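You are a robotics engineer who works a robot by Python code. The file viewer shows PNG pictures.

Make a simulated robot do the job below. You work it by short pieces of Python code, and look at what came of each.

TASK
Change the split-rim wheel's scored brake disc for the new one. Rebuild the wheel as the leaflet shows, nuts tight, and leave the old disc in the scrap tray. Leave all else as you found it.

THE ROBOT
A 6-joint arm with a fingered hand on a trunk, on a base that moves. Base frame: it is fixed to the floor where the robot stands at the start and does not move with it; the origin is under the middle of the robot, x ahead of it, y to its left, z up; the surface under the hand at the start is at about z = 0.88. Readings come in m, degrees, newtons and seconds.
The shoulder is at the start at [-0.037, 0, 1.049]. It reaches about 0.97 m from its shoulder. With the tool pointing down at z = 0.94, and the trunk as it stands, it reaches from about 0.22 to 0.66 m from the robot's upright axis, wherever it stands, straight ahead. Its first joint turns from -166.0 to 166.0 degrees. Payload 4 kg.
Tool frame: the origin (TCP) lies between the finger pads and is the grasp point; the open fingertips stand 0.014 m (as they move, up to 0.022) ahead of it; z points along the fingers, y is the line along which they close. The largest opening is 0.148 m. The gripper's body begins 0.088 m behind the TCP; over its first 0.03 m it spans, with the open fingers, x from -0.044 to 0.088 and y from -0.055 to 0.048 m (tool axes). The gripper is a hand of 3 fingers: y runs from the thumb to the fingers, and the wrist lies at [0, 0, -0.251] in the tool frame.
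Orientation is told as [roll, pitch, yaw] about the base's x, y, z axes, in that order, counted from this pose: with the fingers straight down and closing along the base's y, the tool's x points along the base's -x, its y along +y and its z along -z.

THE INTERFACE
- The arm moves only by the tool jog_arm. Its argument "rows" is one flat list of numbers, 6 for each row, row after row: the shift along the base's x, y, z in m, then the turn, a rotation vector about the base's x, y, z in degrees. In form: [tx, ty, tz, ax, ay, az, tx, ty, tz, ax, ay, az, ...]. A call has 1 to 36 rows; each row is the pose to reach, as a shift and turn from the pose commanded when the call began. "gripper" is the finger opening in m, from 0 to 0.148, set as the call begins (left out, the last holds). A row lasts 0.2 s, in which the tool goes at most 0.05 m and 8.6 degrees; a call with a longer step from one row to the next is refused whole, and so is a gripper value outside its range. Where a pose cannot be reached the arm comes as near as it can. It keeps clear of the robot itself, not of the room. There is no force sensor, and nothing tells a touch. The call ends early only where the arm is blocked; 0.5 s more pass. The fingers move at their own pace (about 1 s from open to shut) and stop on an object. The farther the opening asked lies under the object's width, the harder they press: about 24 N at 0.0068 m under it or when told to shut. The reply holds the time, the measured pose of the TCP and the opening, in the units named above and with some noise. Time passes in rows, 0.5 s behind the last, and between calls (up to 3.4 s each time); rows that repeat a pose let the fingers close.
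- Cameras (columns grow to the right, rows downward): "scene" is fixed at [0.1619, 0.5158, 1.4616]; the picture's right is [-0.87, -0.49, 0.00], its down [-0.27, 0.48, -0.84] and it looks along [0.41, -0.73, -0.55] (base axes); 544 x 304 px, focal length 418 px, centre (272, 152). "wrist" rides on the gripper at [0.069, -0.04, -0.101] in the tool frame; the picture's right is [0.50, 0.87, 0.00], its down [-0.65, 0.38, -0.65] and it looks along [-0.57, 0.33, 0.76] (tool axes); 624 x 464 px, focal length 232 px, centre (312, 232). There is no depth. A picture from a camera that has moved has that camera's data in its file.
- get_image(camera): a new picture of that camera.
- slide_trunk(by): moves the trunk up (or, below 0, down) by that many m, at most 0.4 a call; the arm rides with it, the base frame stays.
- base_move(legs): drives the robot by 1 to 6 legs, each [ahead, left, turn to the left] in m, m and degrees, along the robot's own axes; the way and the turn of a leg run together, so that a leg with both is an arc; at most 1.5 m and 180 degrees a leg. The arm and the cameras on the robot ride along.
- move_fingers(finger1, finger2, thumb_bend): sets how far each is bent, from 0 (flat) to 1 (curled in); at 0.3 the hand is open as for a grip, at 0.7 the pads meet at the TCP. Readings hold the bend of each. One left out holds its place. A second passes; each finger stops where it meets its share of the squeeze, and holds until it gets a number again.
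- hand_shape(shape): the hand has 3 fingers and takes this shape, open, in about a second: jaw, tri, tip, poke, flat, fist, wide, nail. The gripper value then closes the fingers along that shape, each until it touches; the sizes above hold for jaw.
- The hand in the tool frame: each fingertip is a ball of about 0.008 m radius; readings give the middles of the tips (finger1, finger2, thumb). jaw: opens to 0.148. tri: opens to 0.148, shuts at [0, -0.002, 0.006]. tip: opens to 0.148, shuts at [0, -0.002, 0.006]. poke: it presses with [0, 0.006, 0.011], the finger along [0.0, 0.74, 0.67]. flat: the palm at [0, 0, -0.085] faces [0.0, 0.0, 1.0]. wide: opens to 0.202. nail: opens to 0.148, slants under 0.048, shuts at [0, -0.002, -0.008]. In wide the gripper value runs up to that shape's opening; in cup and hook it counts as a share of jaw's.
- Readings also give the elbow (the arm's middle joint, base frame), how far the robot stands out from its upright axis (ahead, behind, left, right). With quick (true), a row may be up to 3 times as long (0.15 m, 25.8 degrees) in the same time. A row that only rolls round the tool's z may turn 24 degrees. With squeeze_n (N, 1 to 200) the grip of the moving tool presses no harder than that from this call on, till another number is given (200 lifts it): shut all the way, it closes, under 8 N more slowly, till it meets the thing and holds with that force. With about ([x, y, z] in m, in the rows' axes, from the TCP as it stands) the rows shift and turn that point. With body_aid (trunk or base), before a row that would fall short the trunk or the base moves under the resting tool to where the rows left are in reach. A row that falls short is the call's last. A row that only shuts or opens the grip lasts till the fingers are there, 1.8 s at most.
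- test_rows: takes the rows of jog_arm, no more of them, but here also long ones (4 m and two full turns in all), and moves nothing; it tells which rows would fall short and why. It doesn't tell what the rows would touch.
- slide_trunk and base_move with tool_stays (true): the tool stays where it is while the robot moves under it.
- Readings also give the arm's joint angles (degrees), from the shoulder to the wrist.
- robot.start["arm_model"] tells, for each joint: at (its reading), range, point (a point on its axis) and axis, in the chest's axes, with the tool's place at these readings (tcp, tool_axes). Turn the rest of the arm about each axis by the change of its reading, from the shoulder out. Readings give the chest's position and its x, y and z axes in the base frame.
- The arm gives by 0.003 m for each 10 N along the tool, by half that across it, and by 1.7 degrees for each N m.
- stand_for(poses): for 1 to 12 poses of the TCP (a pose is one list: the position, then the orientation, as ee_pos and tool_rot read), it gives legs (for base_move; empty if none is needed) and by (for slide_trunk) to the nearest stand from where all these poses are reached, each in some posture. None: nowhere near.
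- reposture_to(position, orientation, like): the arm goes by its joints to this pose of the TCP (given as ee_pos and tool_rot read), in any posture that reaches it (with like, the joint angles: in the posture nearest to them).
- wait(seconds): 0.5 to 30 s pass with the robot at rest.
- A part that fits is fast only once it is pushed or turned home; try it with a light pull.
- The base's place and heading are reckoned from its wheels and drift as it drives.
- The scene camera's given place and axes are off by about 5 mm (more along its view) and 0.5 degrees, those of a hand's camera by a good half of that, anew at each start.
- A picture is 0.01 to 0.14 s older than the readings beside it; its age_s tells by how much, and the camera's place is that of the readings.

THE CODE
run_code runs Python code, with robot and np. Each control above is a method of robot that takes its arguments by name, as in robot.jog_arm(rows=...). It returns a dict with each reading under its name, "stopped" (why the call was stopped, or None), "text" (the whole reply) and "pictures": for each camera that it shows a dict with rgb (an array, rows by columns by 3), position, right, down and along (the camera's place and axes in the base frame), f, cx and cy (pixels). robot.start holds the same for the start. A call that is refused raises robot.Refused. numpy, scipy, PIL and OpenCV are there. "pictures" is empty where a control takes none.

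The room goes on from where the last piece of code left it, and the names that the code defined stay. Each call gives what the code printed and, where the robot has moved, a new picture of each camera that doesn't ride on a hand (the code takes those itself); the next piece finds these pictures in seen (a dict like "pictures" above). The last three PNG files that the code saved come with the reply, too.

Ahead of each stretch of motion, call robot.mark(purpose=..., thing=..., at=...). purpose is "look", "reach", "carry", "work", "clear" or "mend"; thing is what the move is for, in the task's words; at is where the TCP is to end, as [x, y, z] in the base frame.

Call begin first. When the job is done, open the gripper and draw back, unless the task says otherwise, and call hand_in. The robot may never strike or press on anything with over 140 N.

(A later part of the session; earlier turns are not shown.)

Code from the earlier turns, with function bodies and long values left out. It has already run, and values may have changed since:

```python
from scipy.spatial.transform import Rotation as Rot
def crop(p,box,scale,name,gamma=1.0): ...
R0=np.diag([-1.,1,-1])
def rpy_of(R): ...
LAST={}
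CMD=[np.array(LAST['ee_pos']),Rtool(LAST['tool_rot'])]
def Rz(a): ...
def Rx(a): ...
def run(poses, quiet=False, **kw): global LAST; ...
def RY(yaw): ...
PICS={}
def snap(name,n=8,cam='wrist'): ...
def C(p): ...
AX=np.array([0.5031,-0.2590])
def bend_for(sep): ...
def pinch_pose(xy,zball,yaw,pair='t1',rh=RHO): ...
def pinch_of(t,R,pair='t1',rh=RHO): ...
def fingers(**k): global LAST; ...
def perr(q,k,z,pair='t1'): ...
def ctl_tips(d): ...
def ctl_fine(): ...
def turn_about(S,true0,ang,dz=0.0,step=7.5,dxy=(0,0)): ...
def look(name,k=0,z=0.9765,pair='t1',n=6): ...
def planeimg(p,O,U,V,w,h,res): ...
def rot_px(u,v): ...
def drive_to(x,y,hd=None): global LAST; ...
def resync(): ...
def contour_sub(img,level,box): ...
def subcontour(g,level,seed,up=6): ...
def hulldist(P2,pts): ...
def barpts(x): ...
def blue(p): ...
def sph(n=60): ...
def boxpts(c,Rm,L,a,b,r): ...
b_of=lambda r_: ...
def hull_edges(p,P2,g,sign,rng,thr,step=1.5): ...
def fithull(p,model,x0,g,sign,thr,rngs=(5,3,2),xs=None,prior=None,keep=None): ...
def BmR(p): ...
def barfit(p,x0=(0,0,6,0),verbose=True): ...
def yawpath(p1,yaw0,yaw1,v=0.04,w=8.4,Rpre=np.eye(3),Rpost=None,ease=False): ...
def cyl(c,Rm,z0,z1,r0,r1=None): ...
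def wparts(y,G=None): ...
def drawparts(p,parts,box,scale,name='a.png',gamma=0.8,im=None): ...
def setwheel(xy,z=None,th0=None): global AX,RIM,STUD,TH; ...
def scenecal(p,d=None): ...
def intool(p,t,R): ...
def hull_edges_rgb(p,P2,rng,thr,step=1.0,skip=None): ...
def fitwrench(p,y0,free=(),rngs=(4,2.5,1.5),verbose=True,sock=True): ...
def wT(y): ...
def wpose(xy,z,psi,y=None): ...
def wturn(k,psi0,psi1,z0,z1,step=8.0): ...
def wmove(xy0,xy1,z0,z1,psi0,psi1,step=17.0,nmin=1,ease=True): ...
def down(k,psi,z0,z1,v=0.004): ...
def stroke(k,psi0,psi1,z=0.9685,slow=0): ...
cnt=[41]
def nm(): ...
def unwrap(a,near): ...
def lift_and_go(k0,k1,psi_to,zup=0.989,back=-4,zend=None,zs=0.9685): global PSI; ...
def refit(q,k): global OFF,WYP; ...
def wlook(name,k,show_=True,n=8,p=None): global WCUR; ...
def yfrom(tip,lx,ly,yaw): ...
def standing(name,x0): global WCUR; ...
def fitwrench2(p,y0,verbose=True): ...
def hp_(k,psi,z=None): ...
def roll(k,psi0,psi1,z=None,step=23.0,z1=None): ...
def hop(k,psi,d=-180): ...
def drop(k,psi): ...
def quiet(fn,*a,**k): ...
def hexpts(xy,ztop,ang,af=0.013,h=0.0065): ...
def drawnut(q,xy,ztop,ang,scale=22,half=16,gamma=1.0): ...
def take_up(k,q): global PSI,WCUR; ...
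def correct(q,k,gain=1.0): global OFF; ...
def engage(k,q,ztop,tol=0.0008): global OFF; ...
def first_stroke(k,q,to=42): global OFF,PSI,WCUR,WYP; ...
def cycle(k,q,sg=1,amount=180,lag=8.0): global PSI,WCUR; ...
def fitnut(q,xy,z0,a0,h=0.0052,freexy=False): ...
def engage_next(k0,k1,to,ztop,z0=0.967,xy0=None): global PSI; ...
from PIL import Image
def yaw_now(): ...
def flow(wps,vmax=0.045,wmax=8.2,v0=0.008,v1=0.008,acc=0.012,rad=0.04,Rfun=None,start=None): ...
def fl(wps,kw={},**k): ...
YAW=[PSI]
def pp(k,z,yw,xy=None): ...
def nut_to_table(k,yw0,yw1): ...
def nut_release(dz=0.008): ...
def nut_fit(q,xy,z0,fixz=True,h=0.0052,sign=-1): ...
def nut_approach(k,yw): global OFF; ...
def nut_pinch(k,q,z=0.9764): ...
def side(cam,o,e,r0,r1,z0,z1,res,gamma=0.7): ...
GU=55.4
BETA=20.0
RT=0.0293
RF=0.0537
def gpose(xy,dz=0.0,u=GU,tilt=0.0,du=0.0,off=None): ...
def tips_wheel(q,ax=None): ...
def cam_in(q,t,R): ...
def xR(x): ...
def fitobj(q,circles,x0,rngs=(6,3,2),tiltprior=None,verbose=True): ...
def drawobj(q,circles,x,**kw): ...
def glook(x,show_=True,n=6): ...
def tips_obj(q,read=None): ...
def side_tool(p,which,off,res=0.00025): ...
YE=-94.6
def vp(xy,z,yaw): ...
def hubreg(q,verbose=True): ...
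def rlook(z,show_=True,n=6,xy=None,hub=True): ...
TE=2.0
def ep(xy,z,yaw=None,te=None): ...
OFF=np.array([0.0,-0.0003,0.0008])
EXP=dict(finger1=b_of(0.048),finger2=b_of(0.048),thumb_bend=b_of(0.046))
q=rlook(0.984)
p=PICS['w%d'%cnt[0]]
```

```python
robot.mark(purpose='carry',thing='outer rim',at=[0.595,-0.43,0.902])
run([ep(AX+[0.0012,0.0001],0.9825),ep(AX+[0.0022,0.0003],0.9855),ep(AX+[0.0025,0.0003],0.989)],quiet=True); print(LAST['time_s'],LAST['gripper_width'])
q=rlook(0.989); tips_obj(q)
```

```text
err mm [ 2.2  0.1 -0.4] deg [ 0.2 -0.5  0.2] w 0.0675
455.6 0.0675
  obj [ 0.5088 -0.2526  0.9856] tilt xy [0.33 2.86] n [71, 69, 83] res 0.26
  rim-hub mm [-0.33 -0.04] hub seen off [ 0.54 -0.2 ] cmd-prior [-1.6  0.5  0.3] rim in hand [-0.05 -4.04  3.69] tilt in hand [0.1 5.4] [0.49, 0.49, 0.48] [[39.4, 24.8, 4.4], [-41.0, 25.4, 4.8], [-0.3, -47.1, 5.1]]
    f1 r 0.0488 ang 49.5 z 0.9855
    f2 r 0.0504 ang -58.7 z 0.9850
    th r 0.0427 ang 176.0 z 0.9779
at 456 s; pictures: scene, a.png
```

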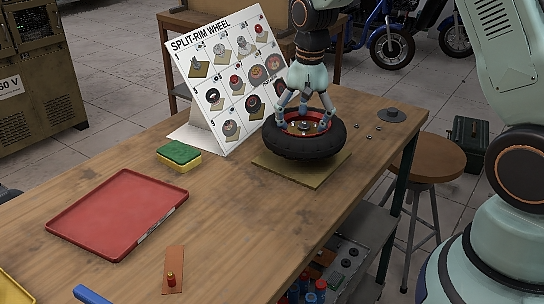

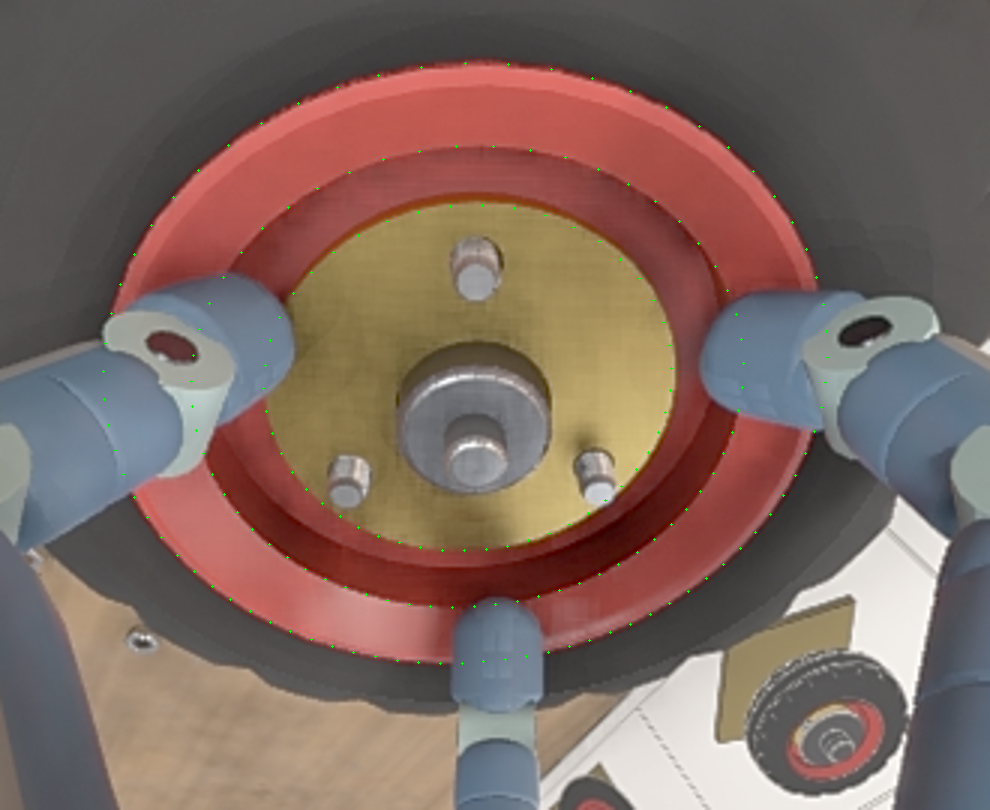

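```python
robot.mark(purpose='mend',thing='tyre',at=[float(v) for v in gpose(AX)[0]])
fingers(finger1=b_of(0.040),finger2=b_of(0.040),thumb_bend=b_of(0.036))
c=CMD[0].copy(); R_=CMD[1].copy(); quiet(run,[(c+[0,0,0.008],R_),(c+[0,0,0.022],R_)])
OFF=np.array([-0.0012,-0.0012,0.0010])
tg,Rg=gpose(AX); c2=CMD[0].copy(); tp=tg+[0,0,0.04]; n=8; w=np.sin(np.linspace(0.6,np.pi-0.35,n)); f=np.cumsum(w)/w.sum()
mv=[(c2+(tp-c2)*a+[0,0,0.012*np.sin(np.pi*a)],Rz(YE+(GU-90-YE)*a)@Rx(TE*(1-a)-BETA*a)@R0) for a in f]
quiet(run,mv,quick=True)
fingers(finger1=b_of(RF+0.008),finger2=b_of(RF+0.008),thumb_bend=b_of(RT+0.004))
q=rlook(0.984,show_=False)
run([gpose(AX,dz) for dz in (0.031,0.019,0.010,0.004,0.0005)],quiet=True)
q=rlook(0.984); tips_obj(q)
```

```text
fingers None [0.54, 0.53, 0.54] [[33.4, 13.5, 7.0], [-34.0, 18.0, 7.5], [0.1, -37.3, 6.2]] [0.5102, -0.2519, 0.9886]
  fingers None [0.41, 0.41, 0.56] [[53.3, 29.9, 5.7], [-53.3, 30.9, 6.6], [-0.2, -34.0, 5.4]] [0.5478, -0.1935, 1.0122]
  obj [ 0.5076 -0.2538  0.9838] tilt xy [-0.19 -0.12] n [73, 81, 78] res 0.16
  rim-hub mm [-0.44 -0.06] hub seen off [-0.55 -1.39] cmd-prior [ 0.4 -0.4  0.2] rim in hand [ -0.61 -58.26  51.31] tilt in hand [  0.2 -19.5] [0.41, 0.41, 0.56] [[53.3, 29.9, 5.7], [-53.3, 30.9, 6.6], [-0.2, -34.0, 5.4]]
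   err mm [-0.1 -0.7 -1. ] deg [-0.   0.   0.2] w 0.0689
  obj [ 0.5081 -0.2536  0.9835] tilt xy [-0.08 -0.2 ] n [61, 78, 67] res 0.22
  rim-hub mm [-0.54  0.09] hub seen off [ 0.06 -1.31] cmd-prior [-0.7  0.4  1.9] rim in hand [  0.53 -71.79  12.59] tilt in hand [  0.2 -19.6] [0.41, 0.41, 0.56] [[53.6, 30.7, 6.0], [-53.3, 30.9, 6.6], [-0.2, -34.0, 5.4]]
    f1 r 0.1120 ang 84.0 z 0.9548
    f2 r 0.1122 ang 27.0 z 0.9537
    th r 0.0380 ang 54.6 z 0.9772
at 462 s; pictures: scene, a.png
```

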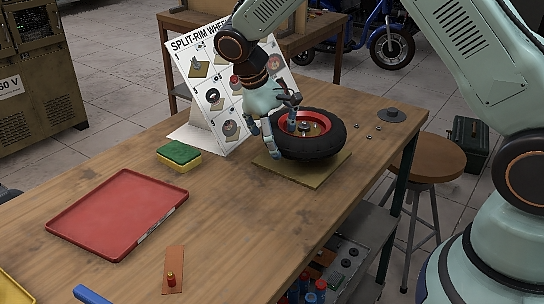

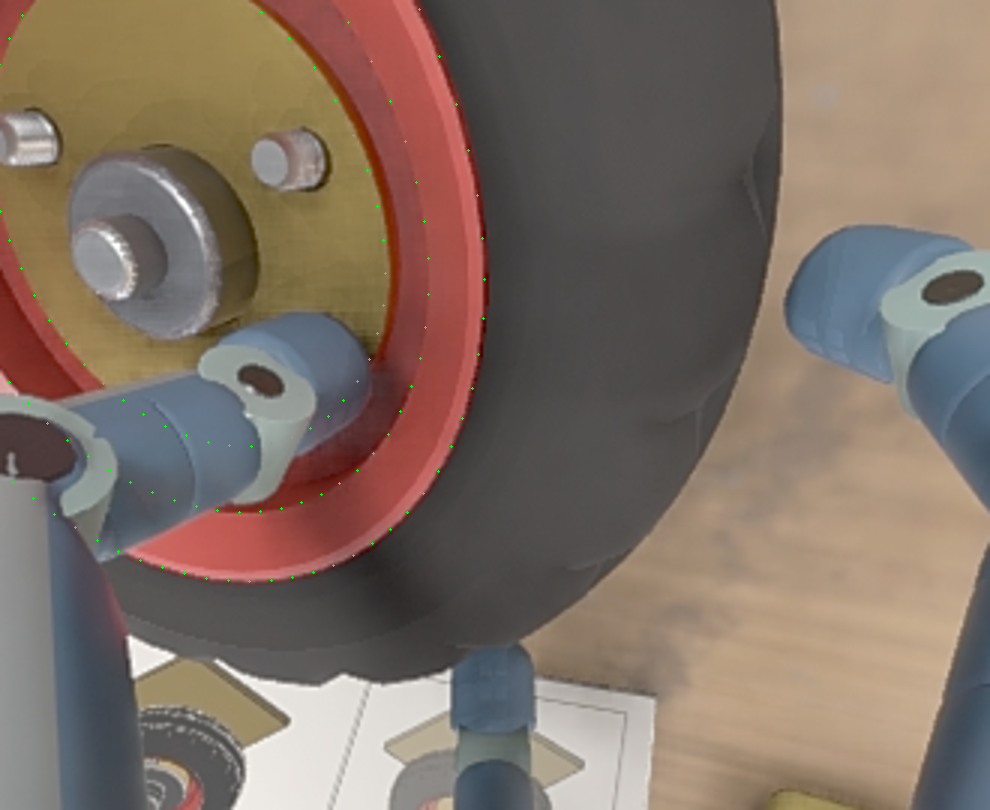

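```python
fingers(finger1=b_of(RF-0.010),finger2=b_of(RF-0.010),thumb_bend=0.78)
q=rlook(0.984,show_=False); tips_obj(q); print(rpy_of(q['R']))
p1=PICS['w%d'%cnt[0]]
run([gpose(AX,0.0025,du=-0.001),gpose(AX,0.0032,du=-0.0015)],quiet=True)
fingers(thumb_bend=0.78)
q=rlook(0.984); tips_obj(q); print(rpy_of(q['R']))
p=PICS['w%d'%cnt[0]]
Image.fromarray(np.hstack([side_tool(p1,2,0.0095),side_tool(p,2,0.0095),side_tool(p,0,0.0095)])).save('b.png')
```

```text
fingers None [0.46, 0.46, 0.65] [[45.0, 27.6, 6.8], [-45.3, 28.2, 5.4], [-0.1, -22.1, 9.0]] [0.5484, -0.1944, 0.9748]
  obj [ 0.5081 -0.2536  0.9843] tilt xy [-0.2  -0.28] n [63, 68, 67] res 0.23
  rim-hub mm [-1.03 -0.33] hub seen off [ 0.56 -0.92] cmd-prior [-0.3  0.5 -2.1] rim in hand [  0.24 -70.17  16.47] tilt in hand [  0.3 -20.2] [0.46, 0.46, 0.65] [[45.0, 27.6, 6.8], [-45.3, 28.2, 5.4], [-0.1, -22.1, 9.0]]
    f1 r 0.1050 ang 81.0 z 0.9581
    f2 r 0.1061 ang 30.3 z 0.9588
    th r 0.0476 ang 55.3 z 0.9734
[-20.68555763  -0.07502316 -34.34275336]
   err mm [-0.3  0.7 -1. ] deg [-0.4  0.1  0.1] w 0.0527
  fingers None [0.45, 0.45, 0.66] [[45.5, 28.5, 6.4], [-45.3, 30.0, 6.5], [0.1, -19.9, 8.9]] [0.5464, -0.1953, 0.9741]
  obj [ 0.5083 -0.2527  0.9846] tilt xy [-0.33 -0.07] n [65, 72, 66] res 0.17
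  rim-hub mm [-0.93  1.5 ] hub seen off [ 0.69 -1.86] cmd-prior [0.7 0.1 0.7] rim in hand [ -0.56 -68.07  14.36] tilt in hand [  0.1 -19.3] [0.45, 0.45, 0.66] [[45.5, 28.5, 6.4], [-45.3, 30.0, 6.5], [0.1, -19.9, 8.9]]
    f1 r 0.1043 ang 81.8 z 0.9584
    f2 r 0.1050 ang 30.4 z 0.9577
    th r 0.0472 ang 56.4 z 0.9723
[-19.91975083  -0.14316319 -34.37409154]
at 465 s; pictures: scene, a.png, b.png
```

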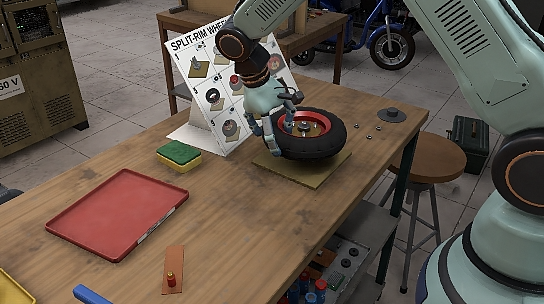

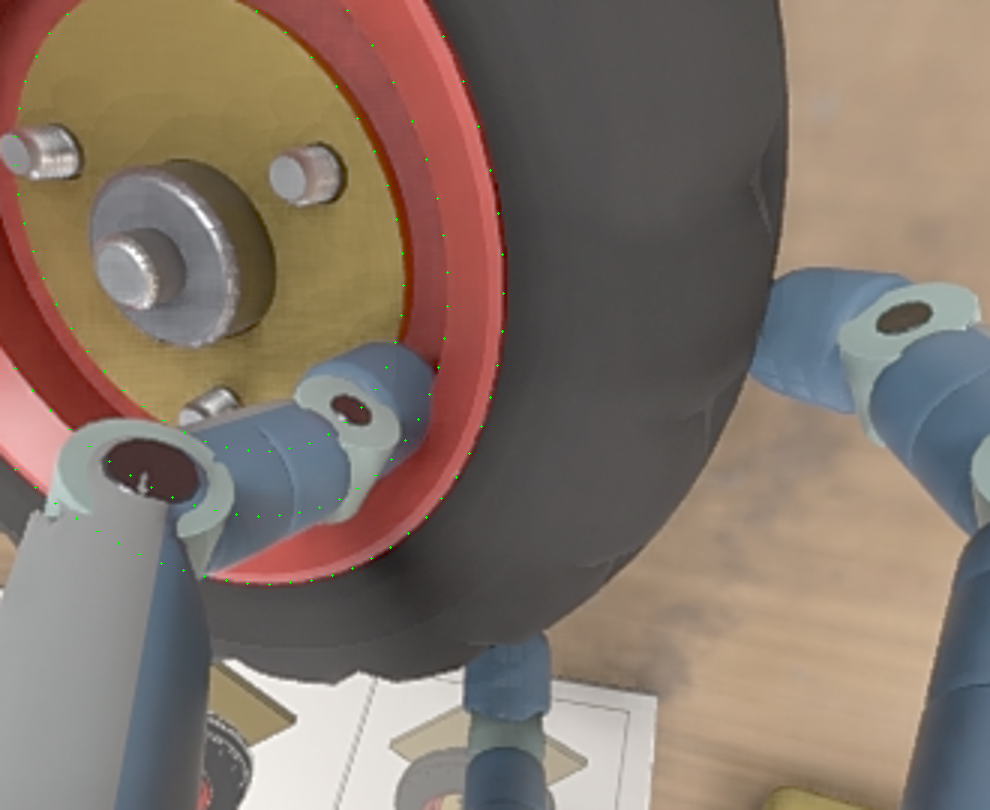

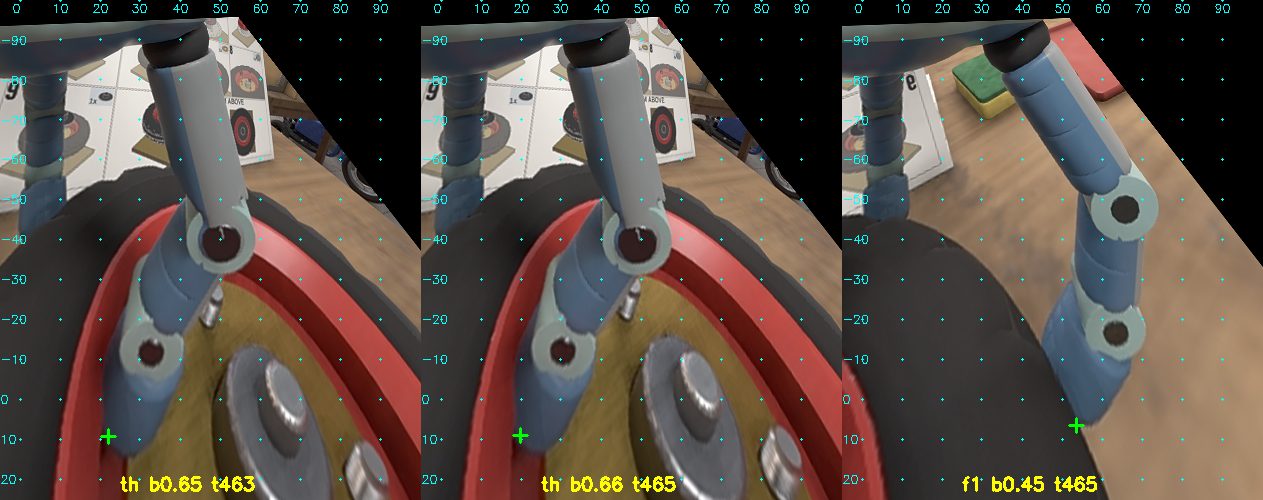

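```python
robot.mark(purpose='carry',thing='tyre',at=[0.546,0.043,0.912])
run([gpose(AX,0.0045,du=-0.0018,tilt=1.2),gpose(AX,0.006,du=-0.002,tilt=2.4),gpose(AX,0.0075,du=-0.002,tilt=3.6)],quiet=True)
q=rlook(0.985); tips_obj(q); print(rpy_of(q['R']))
```

```text
err mm [-0.3  1.4 -2.8] deg [ 0.7 -0.6  0.2] w 0.053
  obj [ 0.5078 -0.2526  0.9844] tilt xy [ 0.5  -0.51] n [65, 66, 68] res 0.17
  rim-hub mm [-0.06  1.16] hub seen off [-0.68 -1.41] cmd-prior [-0.2 -0.8  3.2] rim in hand [  0.1  -67.42  19.76] tilt in hand [  0.1 -22.8] [0.45, 0.45, 0.66] [[44.0, 30.6, 5.9], [-45.3, 30.0, 6.5], [0.1, -20.3, 8.7]]
    f1 r 0.1051 ang 80.3 z 0.9572
    f2 r 0.1050 ang 30.0 z 0.9568
    th r 0.0476 ang 55.6 z 0.9748
[-22.73328556  -0.07846649 -34.43265802]
at 466 s; pictures: scene, a.png
```

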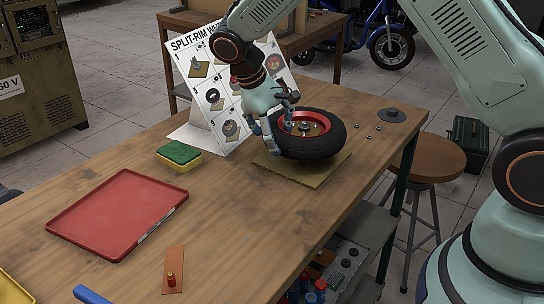

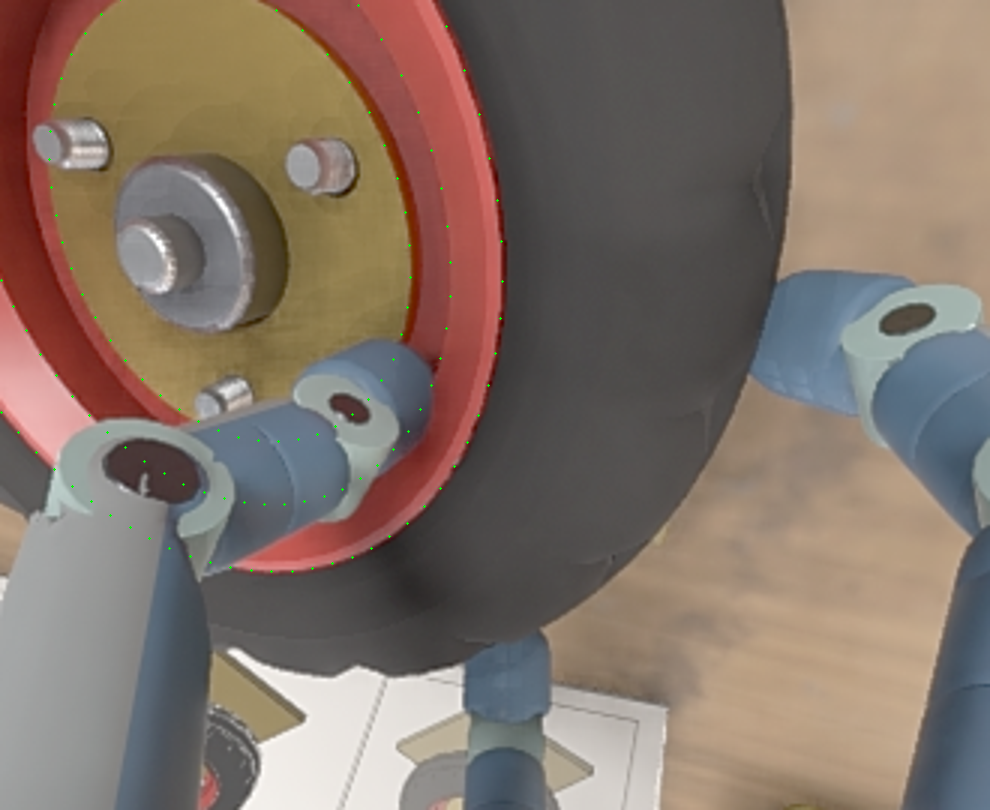

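```python
Y2=-106.6; T2=3.0
CC=np.array([0.0297,-0.0020,0.006]); CH=np.array([0.657,0.753,0]); NN=np.array([-0.753,0.657,0])
def R2(yaw=None,tilt=None):
    Rt=Rot.from_rotvec(CH*-(T2 if tilt is None else tilt),degrees=True).as_matrix()
    return RY(Y2 if yaw is None else yaw)@Rt
def p2(xy,ztip,yaw=None,tilt=None,cc=None):
    R=R2(yaw,tilt); return (np.r_[xy,ztip]-R@(CC if cc is None else cc)+OFF,R)
OFF=np.zeros(3); t_,R_=p2(AX,0.9745)
for n_,tip in (('f1',[0.0554,0.032,0.006]),('f2',[-0.0069,0.004,0.006]),('th',[0,-0.0315,0.006])):
    w=t_+R_@tip; print(n_,np.round([np.hypot(*(w[:2]-AX)),np.degrees(np.arctan2(*(w[:2]-AX)[::-1])),w[2]],4))
print(t_,rpy_of(R_))
```

```text
f1 [ 0.0426 20.4905  0.9747]
f2 [  0.0371 -97.3252   0.9761]
th [   0.0419 -151.412     0.9747]
[ 0.50187594 -0.28110049  0.98173101] [   1.97202169   -2.2585542  -106.63887664]
at 466 s; pictures: none, as the robot has not moved
```

```python
OFF=np.array([-0.0012,-0.0012,0.0010])
robot.mark(purpose='mend',thing='outer rim',at=[float(v) for v in t_])
quiet(run,[gpose(AX,0.003,du=-0.001,tilt=3)])
fingers(finger1=b_of(RF+0.007),finger2=b_of(RF+0.007),thumb_bend=b_of(0.034))
quiet(run,[gpose(AX,dz,du=-0.001,tilt=3) for dz in (0.010,0.024,0.04)])
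OFF=np.array([0.0,-0.0005,0.0010])
def slerp_rows(t1,R1,n,lift=0.0,a0=0.6):
    c2,Ra=CMD[0].copy(),CMD[1].copy(); w=np.sin(np.linspace(a0,np.pi-0.35,n)); f=np.cumsum(w)/w.sum(); rv=Rot.from_matrix(R1@Ra.T).as_rotvec()
    return [(c2+(t1-c2)*a+[0,0,lift*np.sin(np.pi*a)],Rot.from_rotvec(rv*a).as_matrix()@Ra) for a in f]
quiet(run,slerp_rows(*p2(AX,1.0),8,lift=0.016),quick=True); YAW[0]=Y2
INS=dict(finger1=b_of(0.0615),finger2=0.70,thumb_bend=b_of(0.029))
fingers(**INS)
q=rlook(0.984); tips_obj(q)
```

```text
fingers None [0.41, 0.41, 0.55] [[52.0, 32.9, 5.6], [-53.5, 30.9, 6.7], [-0.7, -36.0, 6.6]] [0.5488, -0.1929, 0.9747]
  fingers None [0.41, 0.59, 0.58] [[54.4, 31.0, 5.8], [-23.2, 13.1, 10.1], [-0.3, -29.5, 5.5]] [0.5017, -0.2807, 1.0085]
  obj [ 0.509  -0.2525  0.9835] tilt xy [-0.12  0.08] n [67, 77, 90] res 0.22
  rim-hub mm [0.21 0.49] hub seen off [ 0.15 -0.63] cmd-prior [-0.6  0.3 -0.6] rim in hand [30.95 -2.97 24.11] tilt in hand [-2.1  1.9] [0.41, 0.59, 0.58] [[54.4, 31.0, 5.8], [-23.2, 13.1, 10.1], [-0.3, -29.5, 5.5]]
    f1 r 0.0412 ang 19.3 z 1.0020
    f2 r 0.0558 ang -90.3 z 0.9999
    th r 0.0409 ang -148.1 z 1.0022
at 472 s; pictures: scene, a.png
```

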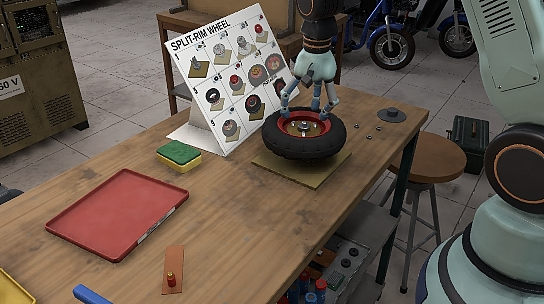

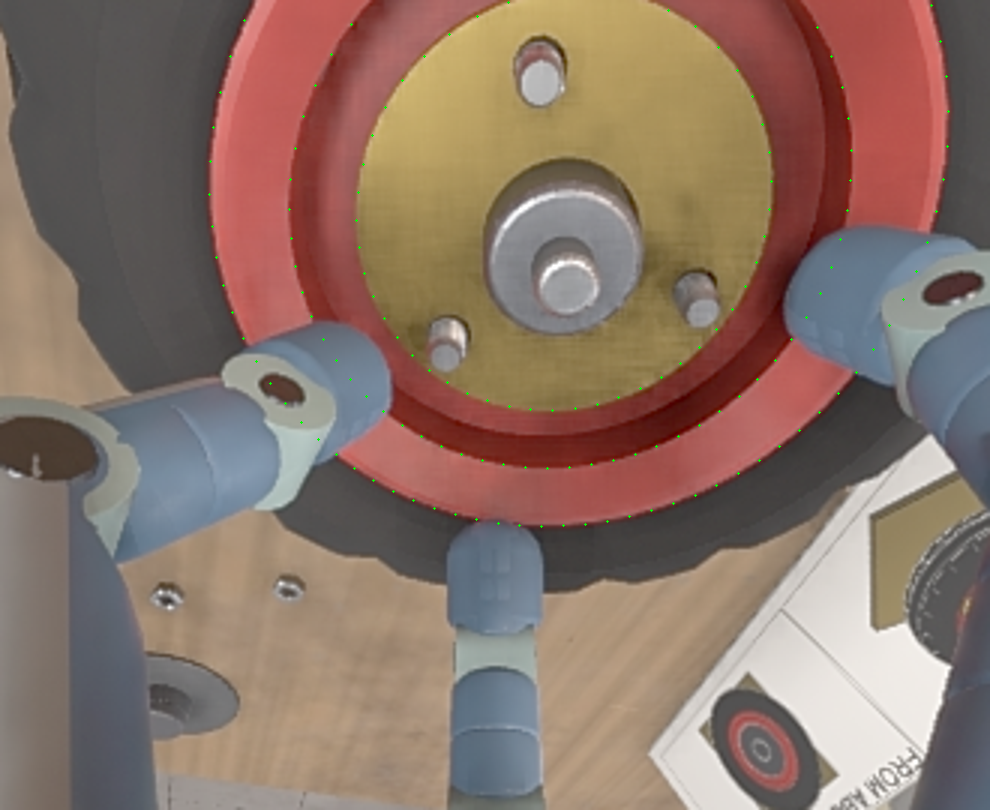

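```python
T=ctl_fine(); tt=(T-CMD[0])@CMD[1]; print(np.round(tt*1000,1))
if np.hypot(*tt[1,:2])<0.012:
    OFF=np.array([-0.0002,0.0002,0.0003])
    run([p2(AX,z) for z in (0.992,0.984,0.979,0.976,0.9745)],quiet=True)
    q=rlook(0.984); tips_obj(q); print(rpy_of(q['R']),rpy_of(CMD[1]))
```

```text
[[ 54.3  30.5   6.1]
 [-22.7  12.5  10.2]
 [  0.3 -30.4   6.2]]
at 472 s; pictures: scene
```

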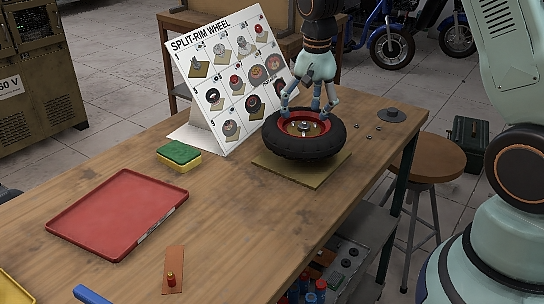

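```python
fingers(finger2=0.69)
T=ctl_fine(); tt=(T-CMD[0])@CMD[1]; print(np.round(tt*1000,1))
ps=snap(nm(),8,'scene'); crop(ps,(245,45,365,150),9,'b.png',gamma=0.6)
```

```text
fingers None [0.41, 0.69, 0.58] [[54.4, 31.0, 5.8], [-9.1, 5.1, 5.9], [-0.3, -29.5, 5.5]] [0.5017, -0.2807, 1.0085]
[[ 54.3  30.5   6.1]
 [ -8.8   4.5   6.1]
 [  0.3 -30.4   6.2]]
at 473 s; pictures: scene, b.png
```

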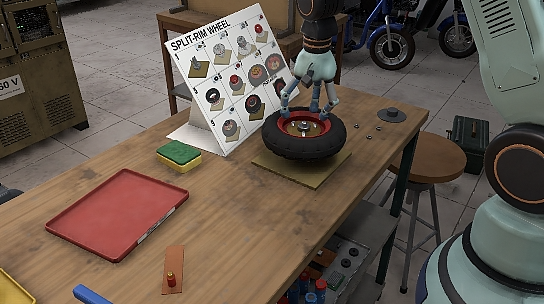

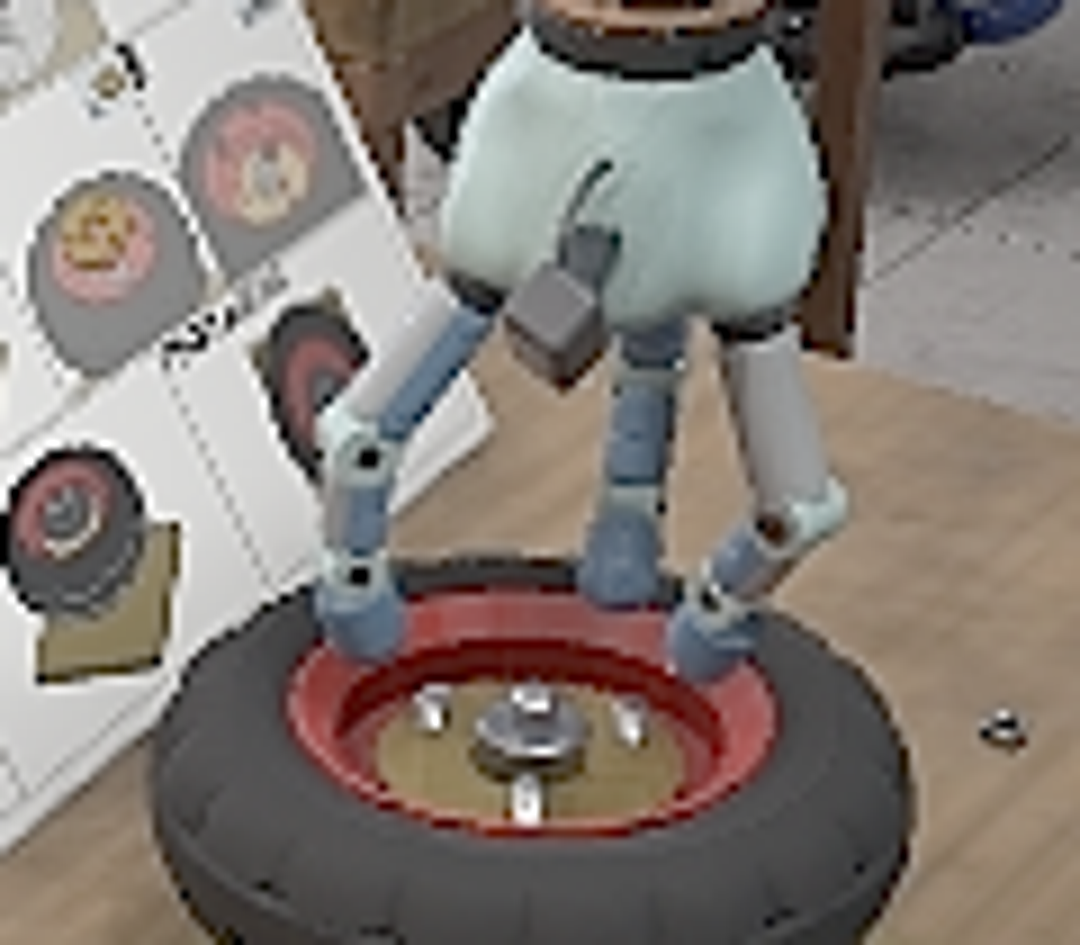

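```python
OFF=np.array([-0.0003,0.0008,0.0003])
run([p2(AX,z) for z in (0.992,0.984,0.979,0.976,0.9745)],quiet=True)
q=rlook(0.984); tips_obj(q); print(rpy_of(q['R']),rpy_of(CMD[1]))
```

```text
err mm [0.4 0.8 1.3] deg [0.  0.2 0.1] w 0.0663
  obj [ 0.5099 -0.2522  0.9843] tilt xy [-0.31 -0.05] n [63, 73, 71] res 0.26
  rim-hub mm [-0.06  1.1 ] hub seen off [ 1.33 -0.92] cmd-prior [-0.8  0.2 -1.3] rim in hand [29.18 -0.74 -2.17] tilt in hand [-2.1  1.8] [0.41, 0.69, 0.58] [[54.4, 31.0, 5.8], [-7.8, 5.0, 5.5], [-0.3, -29.5, 5.5]]
    f1 r 0.0406 ang 21.5 z 0.9755
    f2 r 0.0377 ang -97.3 z 0.9772
    th r 0.0412 ang -150.2 z 0.9759
[   1.89965578   -2.33228726 -106.44755745] [   1.97202169   -2.2585542  -106.63887664]
at 475 s; pictures: scene, a.png
```

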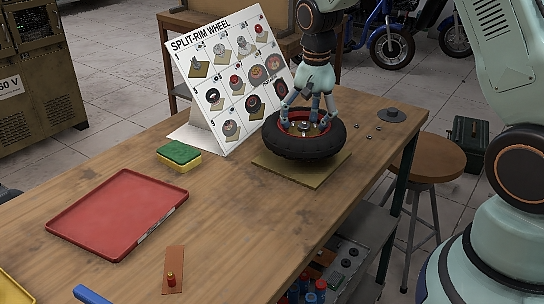

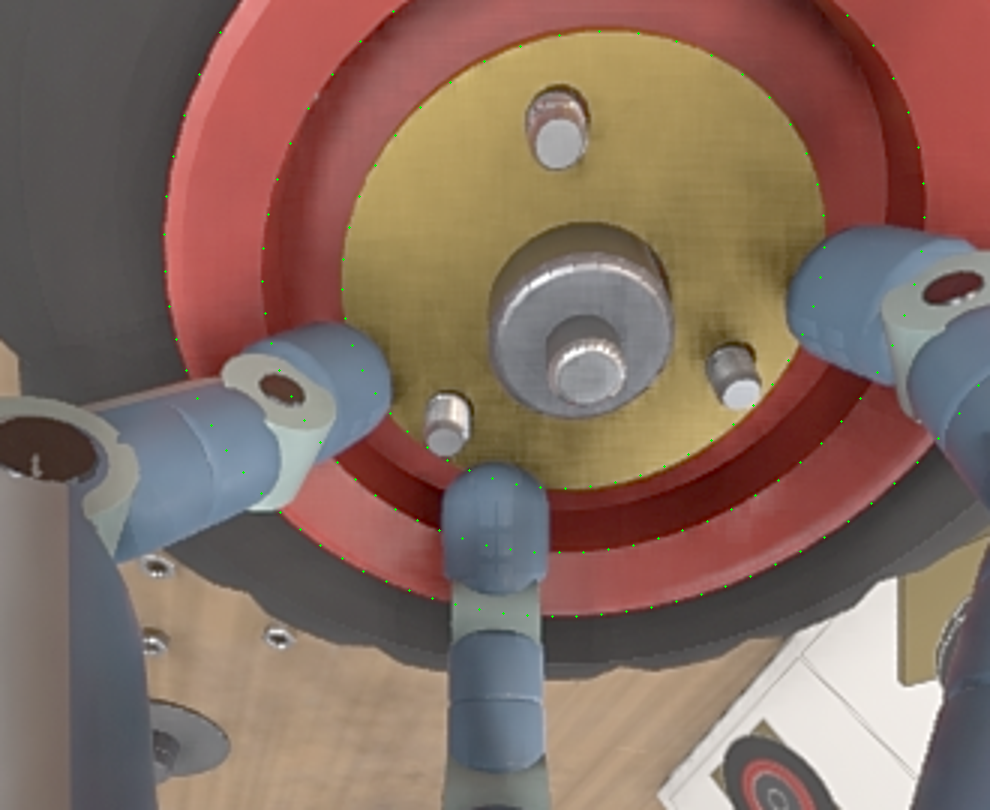

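```python
T2=6.0; OFF=np.array([-0.0003,0.0005,0.0003])
run([p2(AX,0.9738)],quiet=True)
q=rlook(0.984,show_=False); tips_obj(q)
EXP2=dict(finger1=b_of(0.069),thumb_bend=b_of(0.035))
fingers(**EXP2)
q=rlook(0.984); tips_obj(q); print(rpy_of(q['R']),rpy_of(CMD[1]))
```

```text
err mm [0.2 0.7 1.1] deg [ 0.2 -0.2  0.1] w 0.0663
  obj [ 0.5096 -0.2523  0.9839] tilt xy [-0.4  -0.05] n [63, 73, 73] res 0.25
  rim-hub mm [0.09 0.95] hub seen off [ 0.91 -0.84] cmd-prior [-0.2  0.3 -0.7] rim in hand [29.26 -0.27 -2.85] tilt in hand [-3.9  4. ] [0.41, 0.69, 0.58] [[52.9, 30.9, 5.9], [-7.8, 5.0, 5.5], [-0.3, -29.5, 5.5]]
    f1 r 0.0392 ang 19.5 z 0.9752
    f2 r 0.0380 ang -97.8 z 0.9780
    th r 0.0416 ang -150.1 z 0.9751
  fingers None [0.4, 0.69, 0.57] [[53.9, 32.4, 7.4], [-7.8, 5.0, 5.5], [0.3, -32.5, 5.7]] [0.5006, -0.279, 0.9825]
  obj [ 0.5079 -0.2523  0.9826] tilt xy [-0.04 -0.36] n [64, 74, 75] res 0.26
  rim-hub mm [-0.69 -0.44] hub seen off [-0.01  0.49] cmd-prior [ 0.4 -0.4 -0.3] rim in hand [28.26 -1.16 -2.08] tilt in hand [-4.5  3.6] [0.4, 0.69, 0.57] [[53.9, 32.4, 7.4], [-7.8, 5.0, 5.5], [0.3, -32.5, 5.7]]
    f1 r 0.0423 ang 19.6 z 0.9740
    f2 r 0.0371 ang -96.3 z 0.9791
    th r 0.0421 ang -153.7 z 0.9759
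[   3.95187744   -4.47174183 -106.62388442] [   3.95018297   -4.5144276  -106.75576283]
at 476 s; pictures: scene, a.png
```

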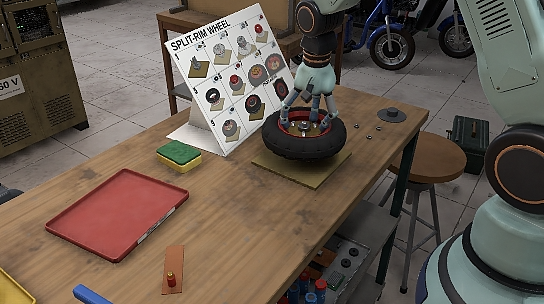

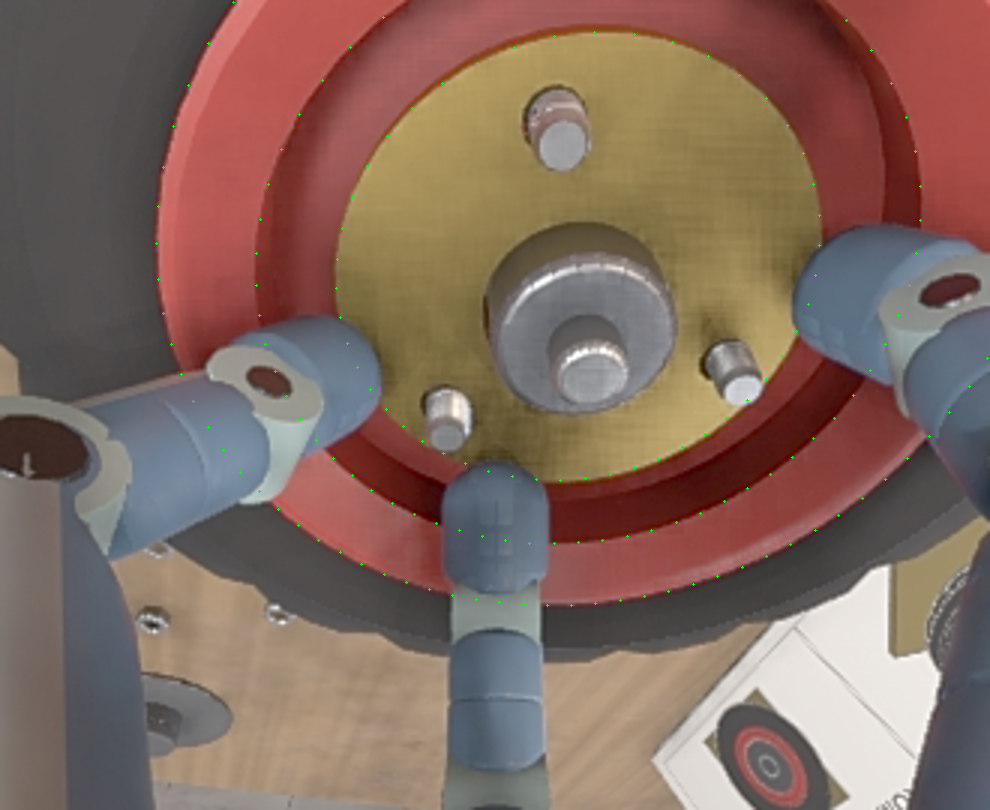

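```python
robot.mark(purpose='carry',thing='outer rim',at=[0.59,-0.46,0.902])
run([p2(AX+[0.0005,0.0001],0.9755),p2(AX+[0.001,0.0002],0.978),p2(AX+[0.0012,0.0002],0.981)],quiet=True)
q=rlook(0.989); tips_obj(q)
```

```text
err mm [ 0.6  0.4 -0.9] deg [-0.1  0.2  0.2] w 0.0688
  obj [ 0.5086 -0.2525  0.9876] tilt xy [-2.18 -1.08] n [63, 76, 76] res 0.28
  rim-hub mm [-0.37  0.89] hub seen off [ 0.38 -0.97] cmd-prior [-0.7  0.6  1. ] rim in hand [28.5  -2.84 -1.32] tilt in hand [-2.9  2.2] [0.41, 0.69, 0.57] [[55.0, 30.7, 7.4], [-7.8, 5.0, 5.5], [-0.1, -34.5, 6.2]]
    f1 r 0.0427 ang 21.3 z 0.9747
    f2 r 0.0375 ang -93.9 z 0.9787
    th r 0.0427 ang -153.6 z 0.9761
at 477 s; pictures: scene, a.png
```

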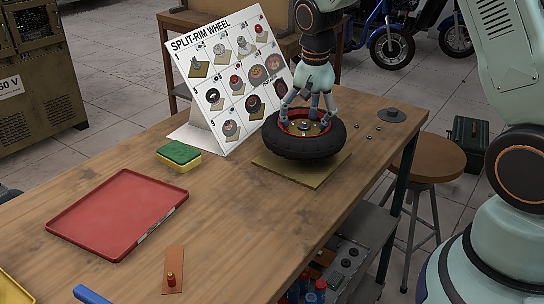

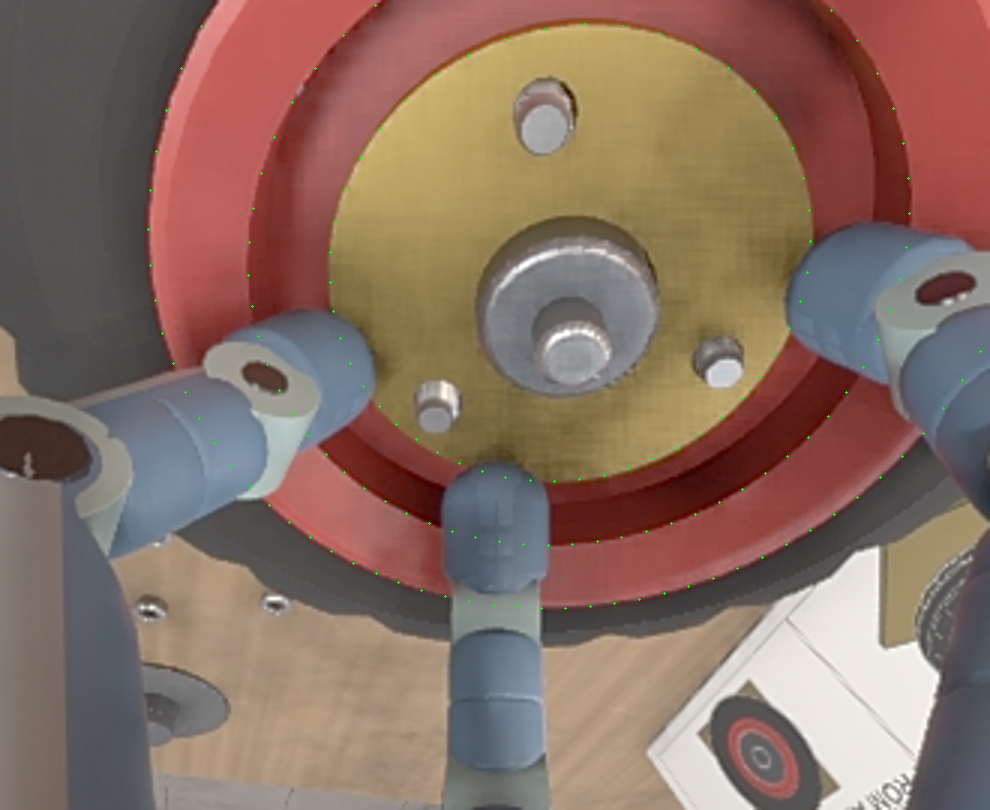

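```python
run([p2(AX+[0.0013,0.0],0.983,tilt=4.8),p2(AX+[0.0014,-0.0002],0.986,tilt=3.7),p2(AX+[0.0014,-0.0002],0.989,tilt=3.7)],quiet=True); T2=3.7
q=rlook(0.996); tips_obj(q)
```

```text
err mm [ 0.1  0.1 -0.6] deg [-0.3  0.  -0. ] w 0.0688
  obj [ 0.5087 -0.2523  0.995 ] tilt xy [-2.26 -0.81] n [62, 76, 74] res 0.28
  rim-hub mm [-0.14  0.75] hub seen off [ 0.3 -0.7] cmd-prior [-0.6  0.3  1.1] rim in hand [28.95 -3.14 -1.01] tilt in hand [-1.1  1.1] [0.41, 0.69, 0.57] [[55.0, 30.7, 7.4], [-7.8, 5.0, 5.5], [-0.1, -34.5, 6.2]]
    f1 r 0.0427 ang 20.7 z 0.9751
    f2 r 0.0378 ang -93.9 z 0.9778
    th r 0.0427 ang -153.5 z 0.9762
at 478 s; pictures: scene, a.png
```

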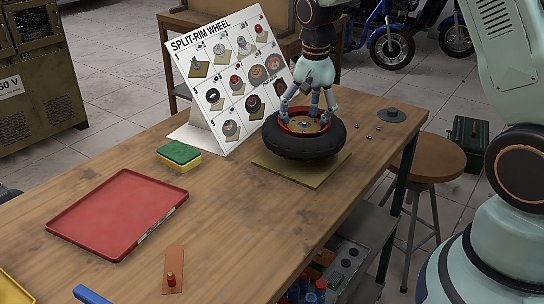

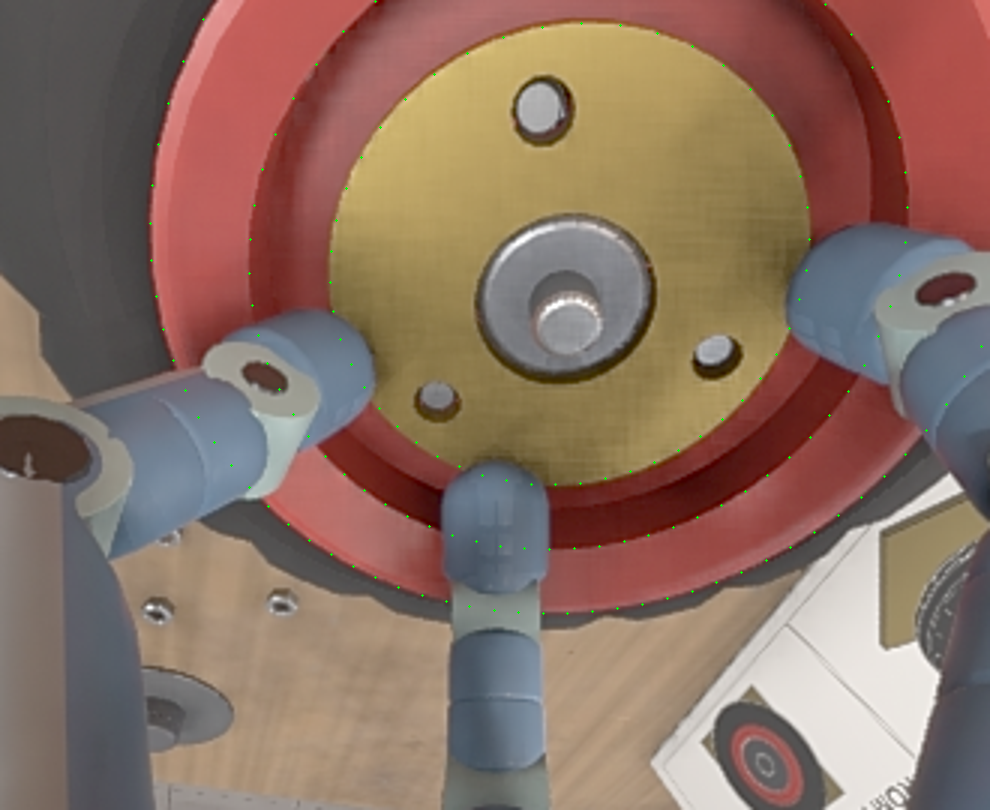

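```python
rel0=q['rel']
run([p2(AX+[0.0014,-0.0002],z) for z in (0.992,0.996,1.002,1.009,1.015,1.018)],quiet=True)
q=rlook(1.024,hub=False); tips_obj(q); print('creep mm',np.round((q['rel'][0]-rel0[0])*1000,2))
```

```text
err mm [-1.4  0.5 -0. ] deg [-0.4  0.1 -0.1] w 0.0688
  obj [ 0.5075 -0.2522  1.0247] tilt xy [-3.47 -1.34] n [61, 76, 74] res 0.37
  rim-hub mm [-1.13  0.22] hub seen off [0. 0.] cmd-prior [0.8 0.1 0.2] rim in hand [29.03 -3.09 -0.83] tilt in hand [-0.2  0.2] [0.41, 0.69, 0.57] [[52.6, 30.9, 6.9], [-7.8, 5.0, 5.5], [-0.1, -34.5, 6.2]]
    f1 r 0.0414 ang 18.0 z 0.9757
    f2 r 0.0377 ang -94.2 z 0.9772
    th r 0.0428 ang -153.8 z 0.9763
creep mm [0.08 0.05 0.18]
at 480 s; pictures: scene, a.png
```

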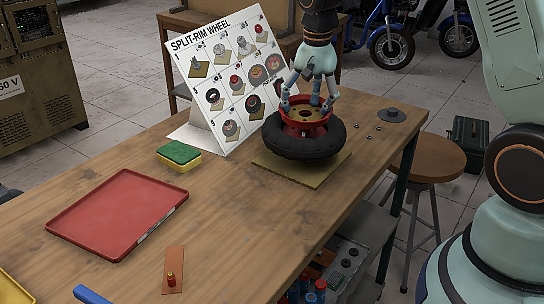

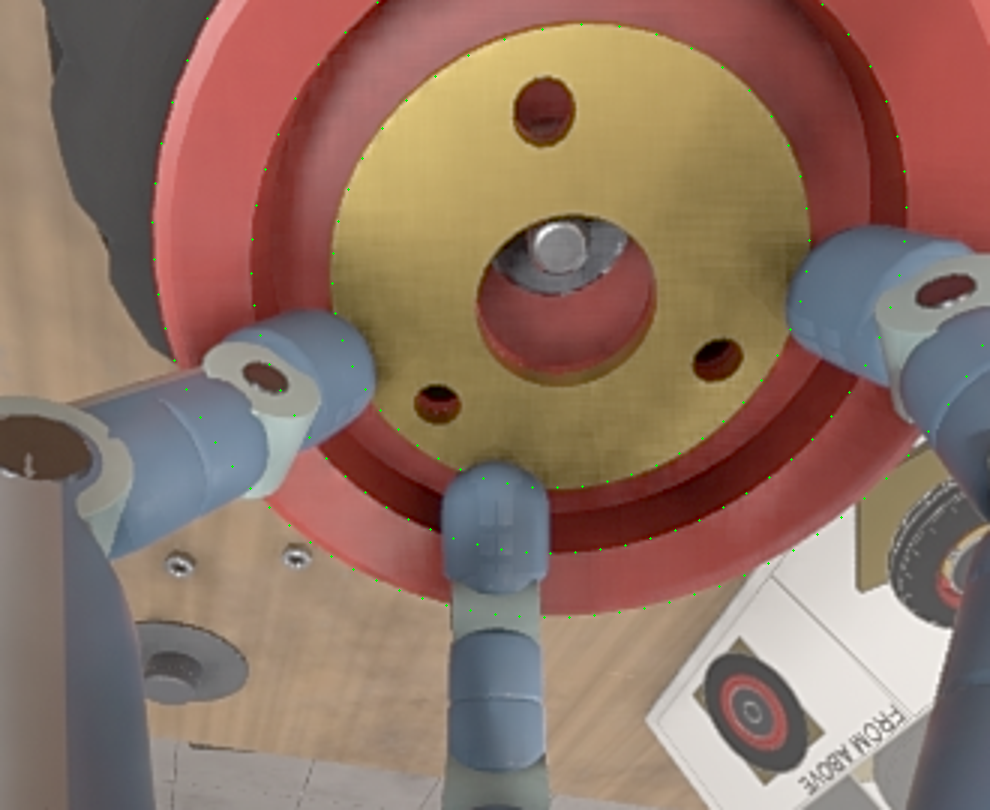

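```python
ORIM=np.array([0.593,-0.432]); a0=AX+[0.0014,-0.0002]
def f2p(o):
    fr=min(1,np.linalg.norm(o[:2]-a0)/0.1); return p2(o[:2],o[2],yaw=o[3],tilt=3.7*(1-fr))
ps=flow([([*ORIM,1.018],Y2,0.025),([*ORIM,0.903],Y2,0.022)],start=[*a0,1.018,Y2],Rfun=f2p,rad=0.025,v0=0.004,v1=0.004,acc=0.005)
print(len(ps)); run(ps,quiet=True); T2=0.0
q=rlook(0.910,xy=ORIM,hub=False); tips_obj(q)
```

```text
17
   err mm [-0.5  0.2 -1.1] deg [-0.1 -0.1  0.1] w 0.0695
  obj [ 0.5914 -0.433   0.9085] tilt xy [-0.48 -0.06] n [62, 75, 74] res 0.41
  rim-hub mm [  82.85 -180.65] hub seen off [0. 0.] cmd-prior [0.2 1.2 1.1] rim in hand [29.05 -2.89 -0.44] tilt in hand [ 0.3 -0. ] [0.41, 0.69, 0.57] [[53.5, 32.3, 7.7], [-7.8, 5.0, 5.5], [-0.1, -34.5, 6.2]]
    f1 r 0.0429 ang 18.3 z 0.9754
    f2 r 0.0377 ang -94.4 z 0.9773
    th r 0.0430 ang -153.9 z 0.9766
at 484 s; pictures: scene, a.png
```

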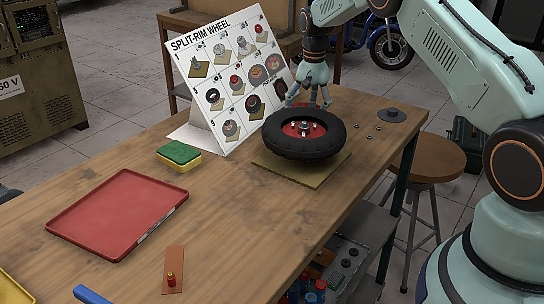

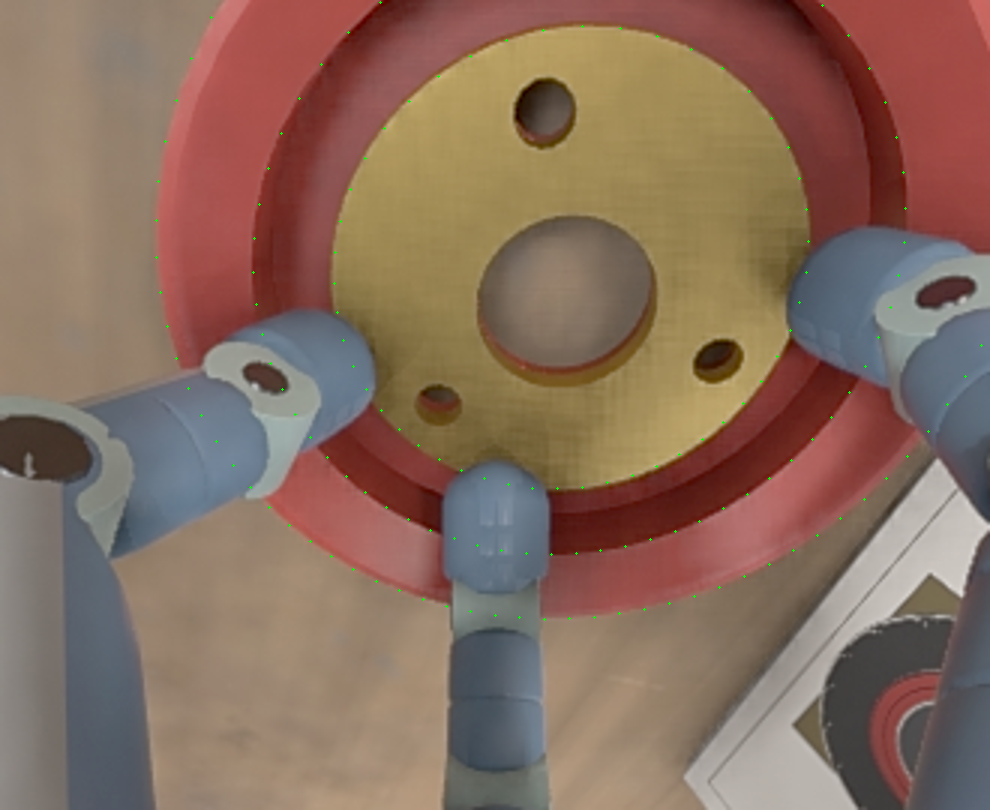

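```python
run([p2(ORIM,z) for z in (0.8995,0.897,0.8955)],quiet=True)
q=rlook(0.902,xy=ORIM,hub=False,show_=False); tips_obj(q)
```

```text
err mm [0.2 2.1 0.3] deg [-0.1 -0.2 -0. ] w 0.0695
  obj [ 0.5926 -0.43    0.9029] tilt xy [-0.62 -0.16] n [62, 75, 73] res 0.38
  rim-hub mm [  83.98 -177.67] hub seen off [0. 0.] cmd-prior [-0.1 -1.4 -0.4] rim in hand [29.67 -2.21 -0.73] tilt in hand [ 0.5 -0.2] [0.4, 0.7, 0.55] [[55.9, 31.3, 6.8], [-7.8, 5.0, 5.5], [-0.1, -31.1, 4.1]]
    f1 r 0.0426 ang 21.5 z 0.9760
    f2 r 0.0381 ang -95.7 z 0.9768
    th r 0.0415 ang -150.8 z 0.9784
at 485 s; pictures: scene
```

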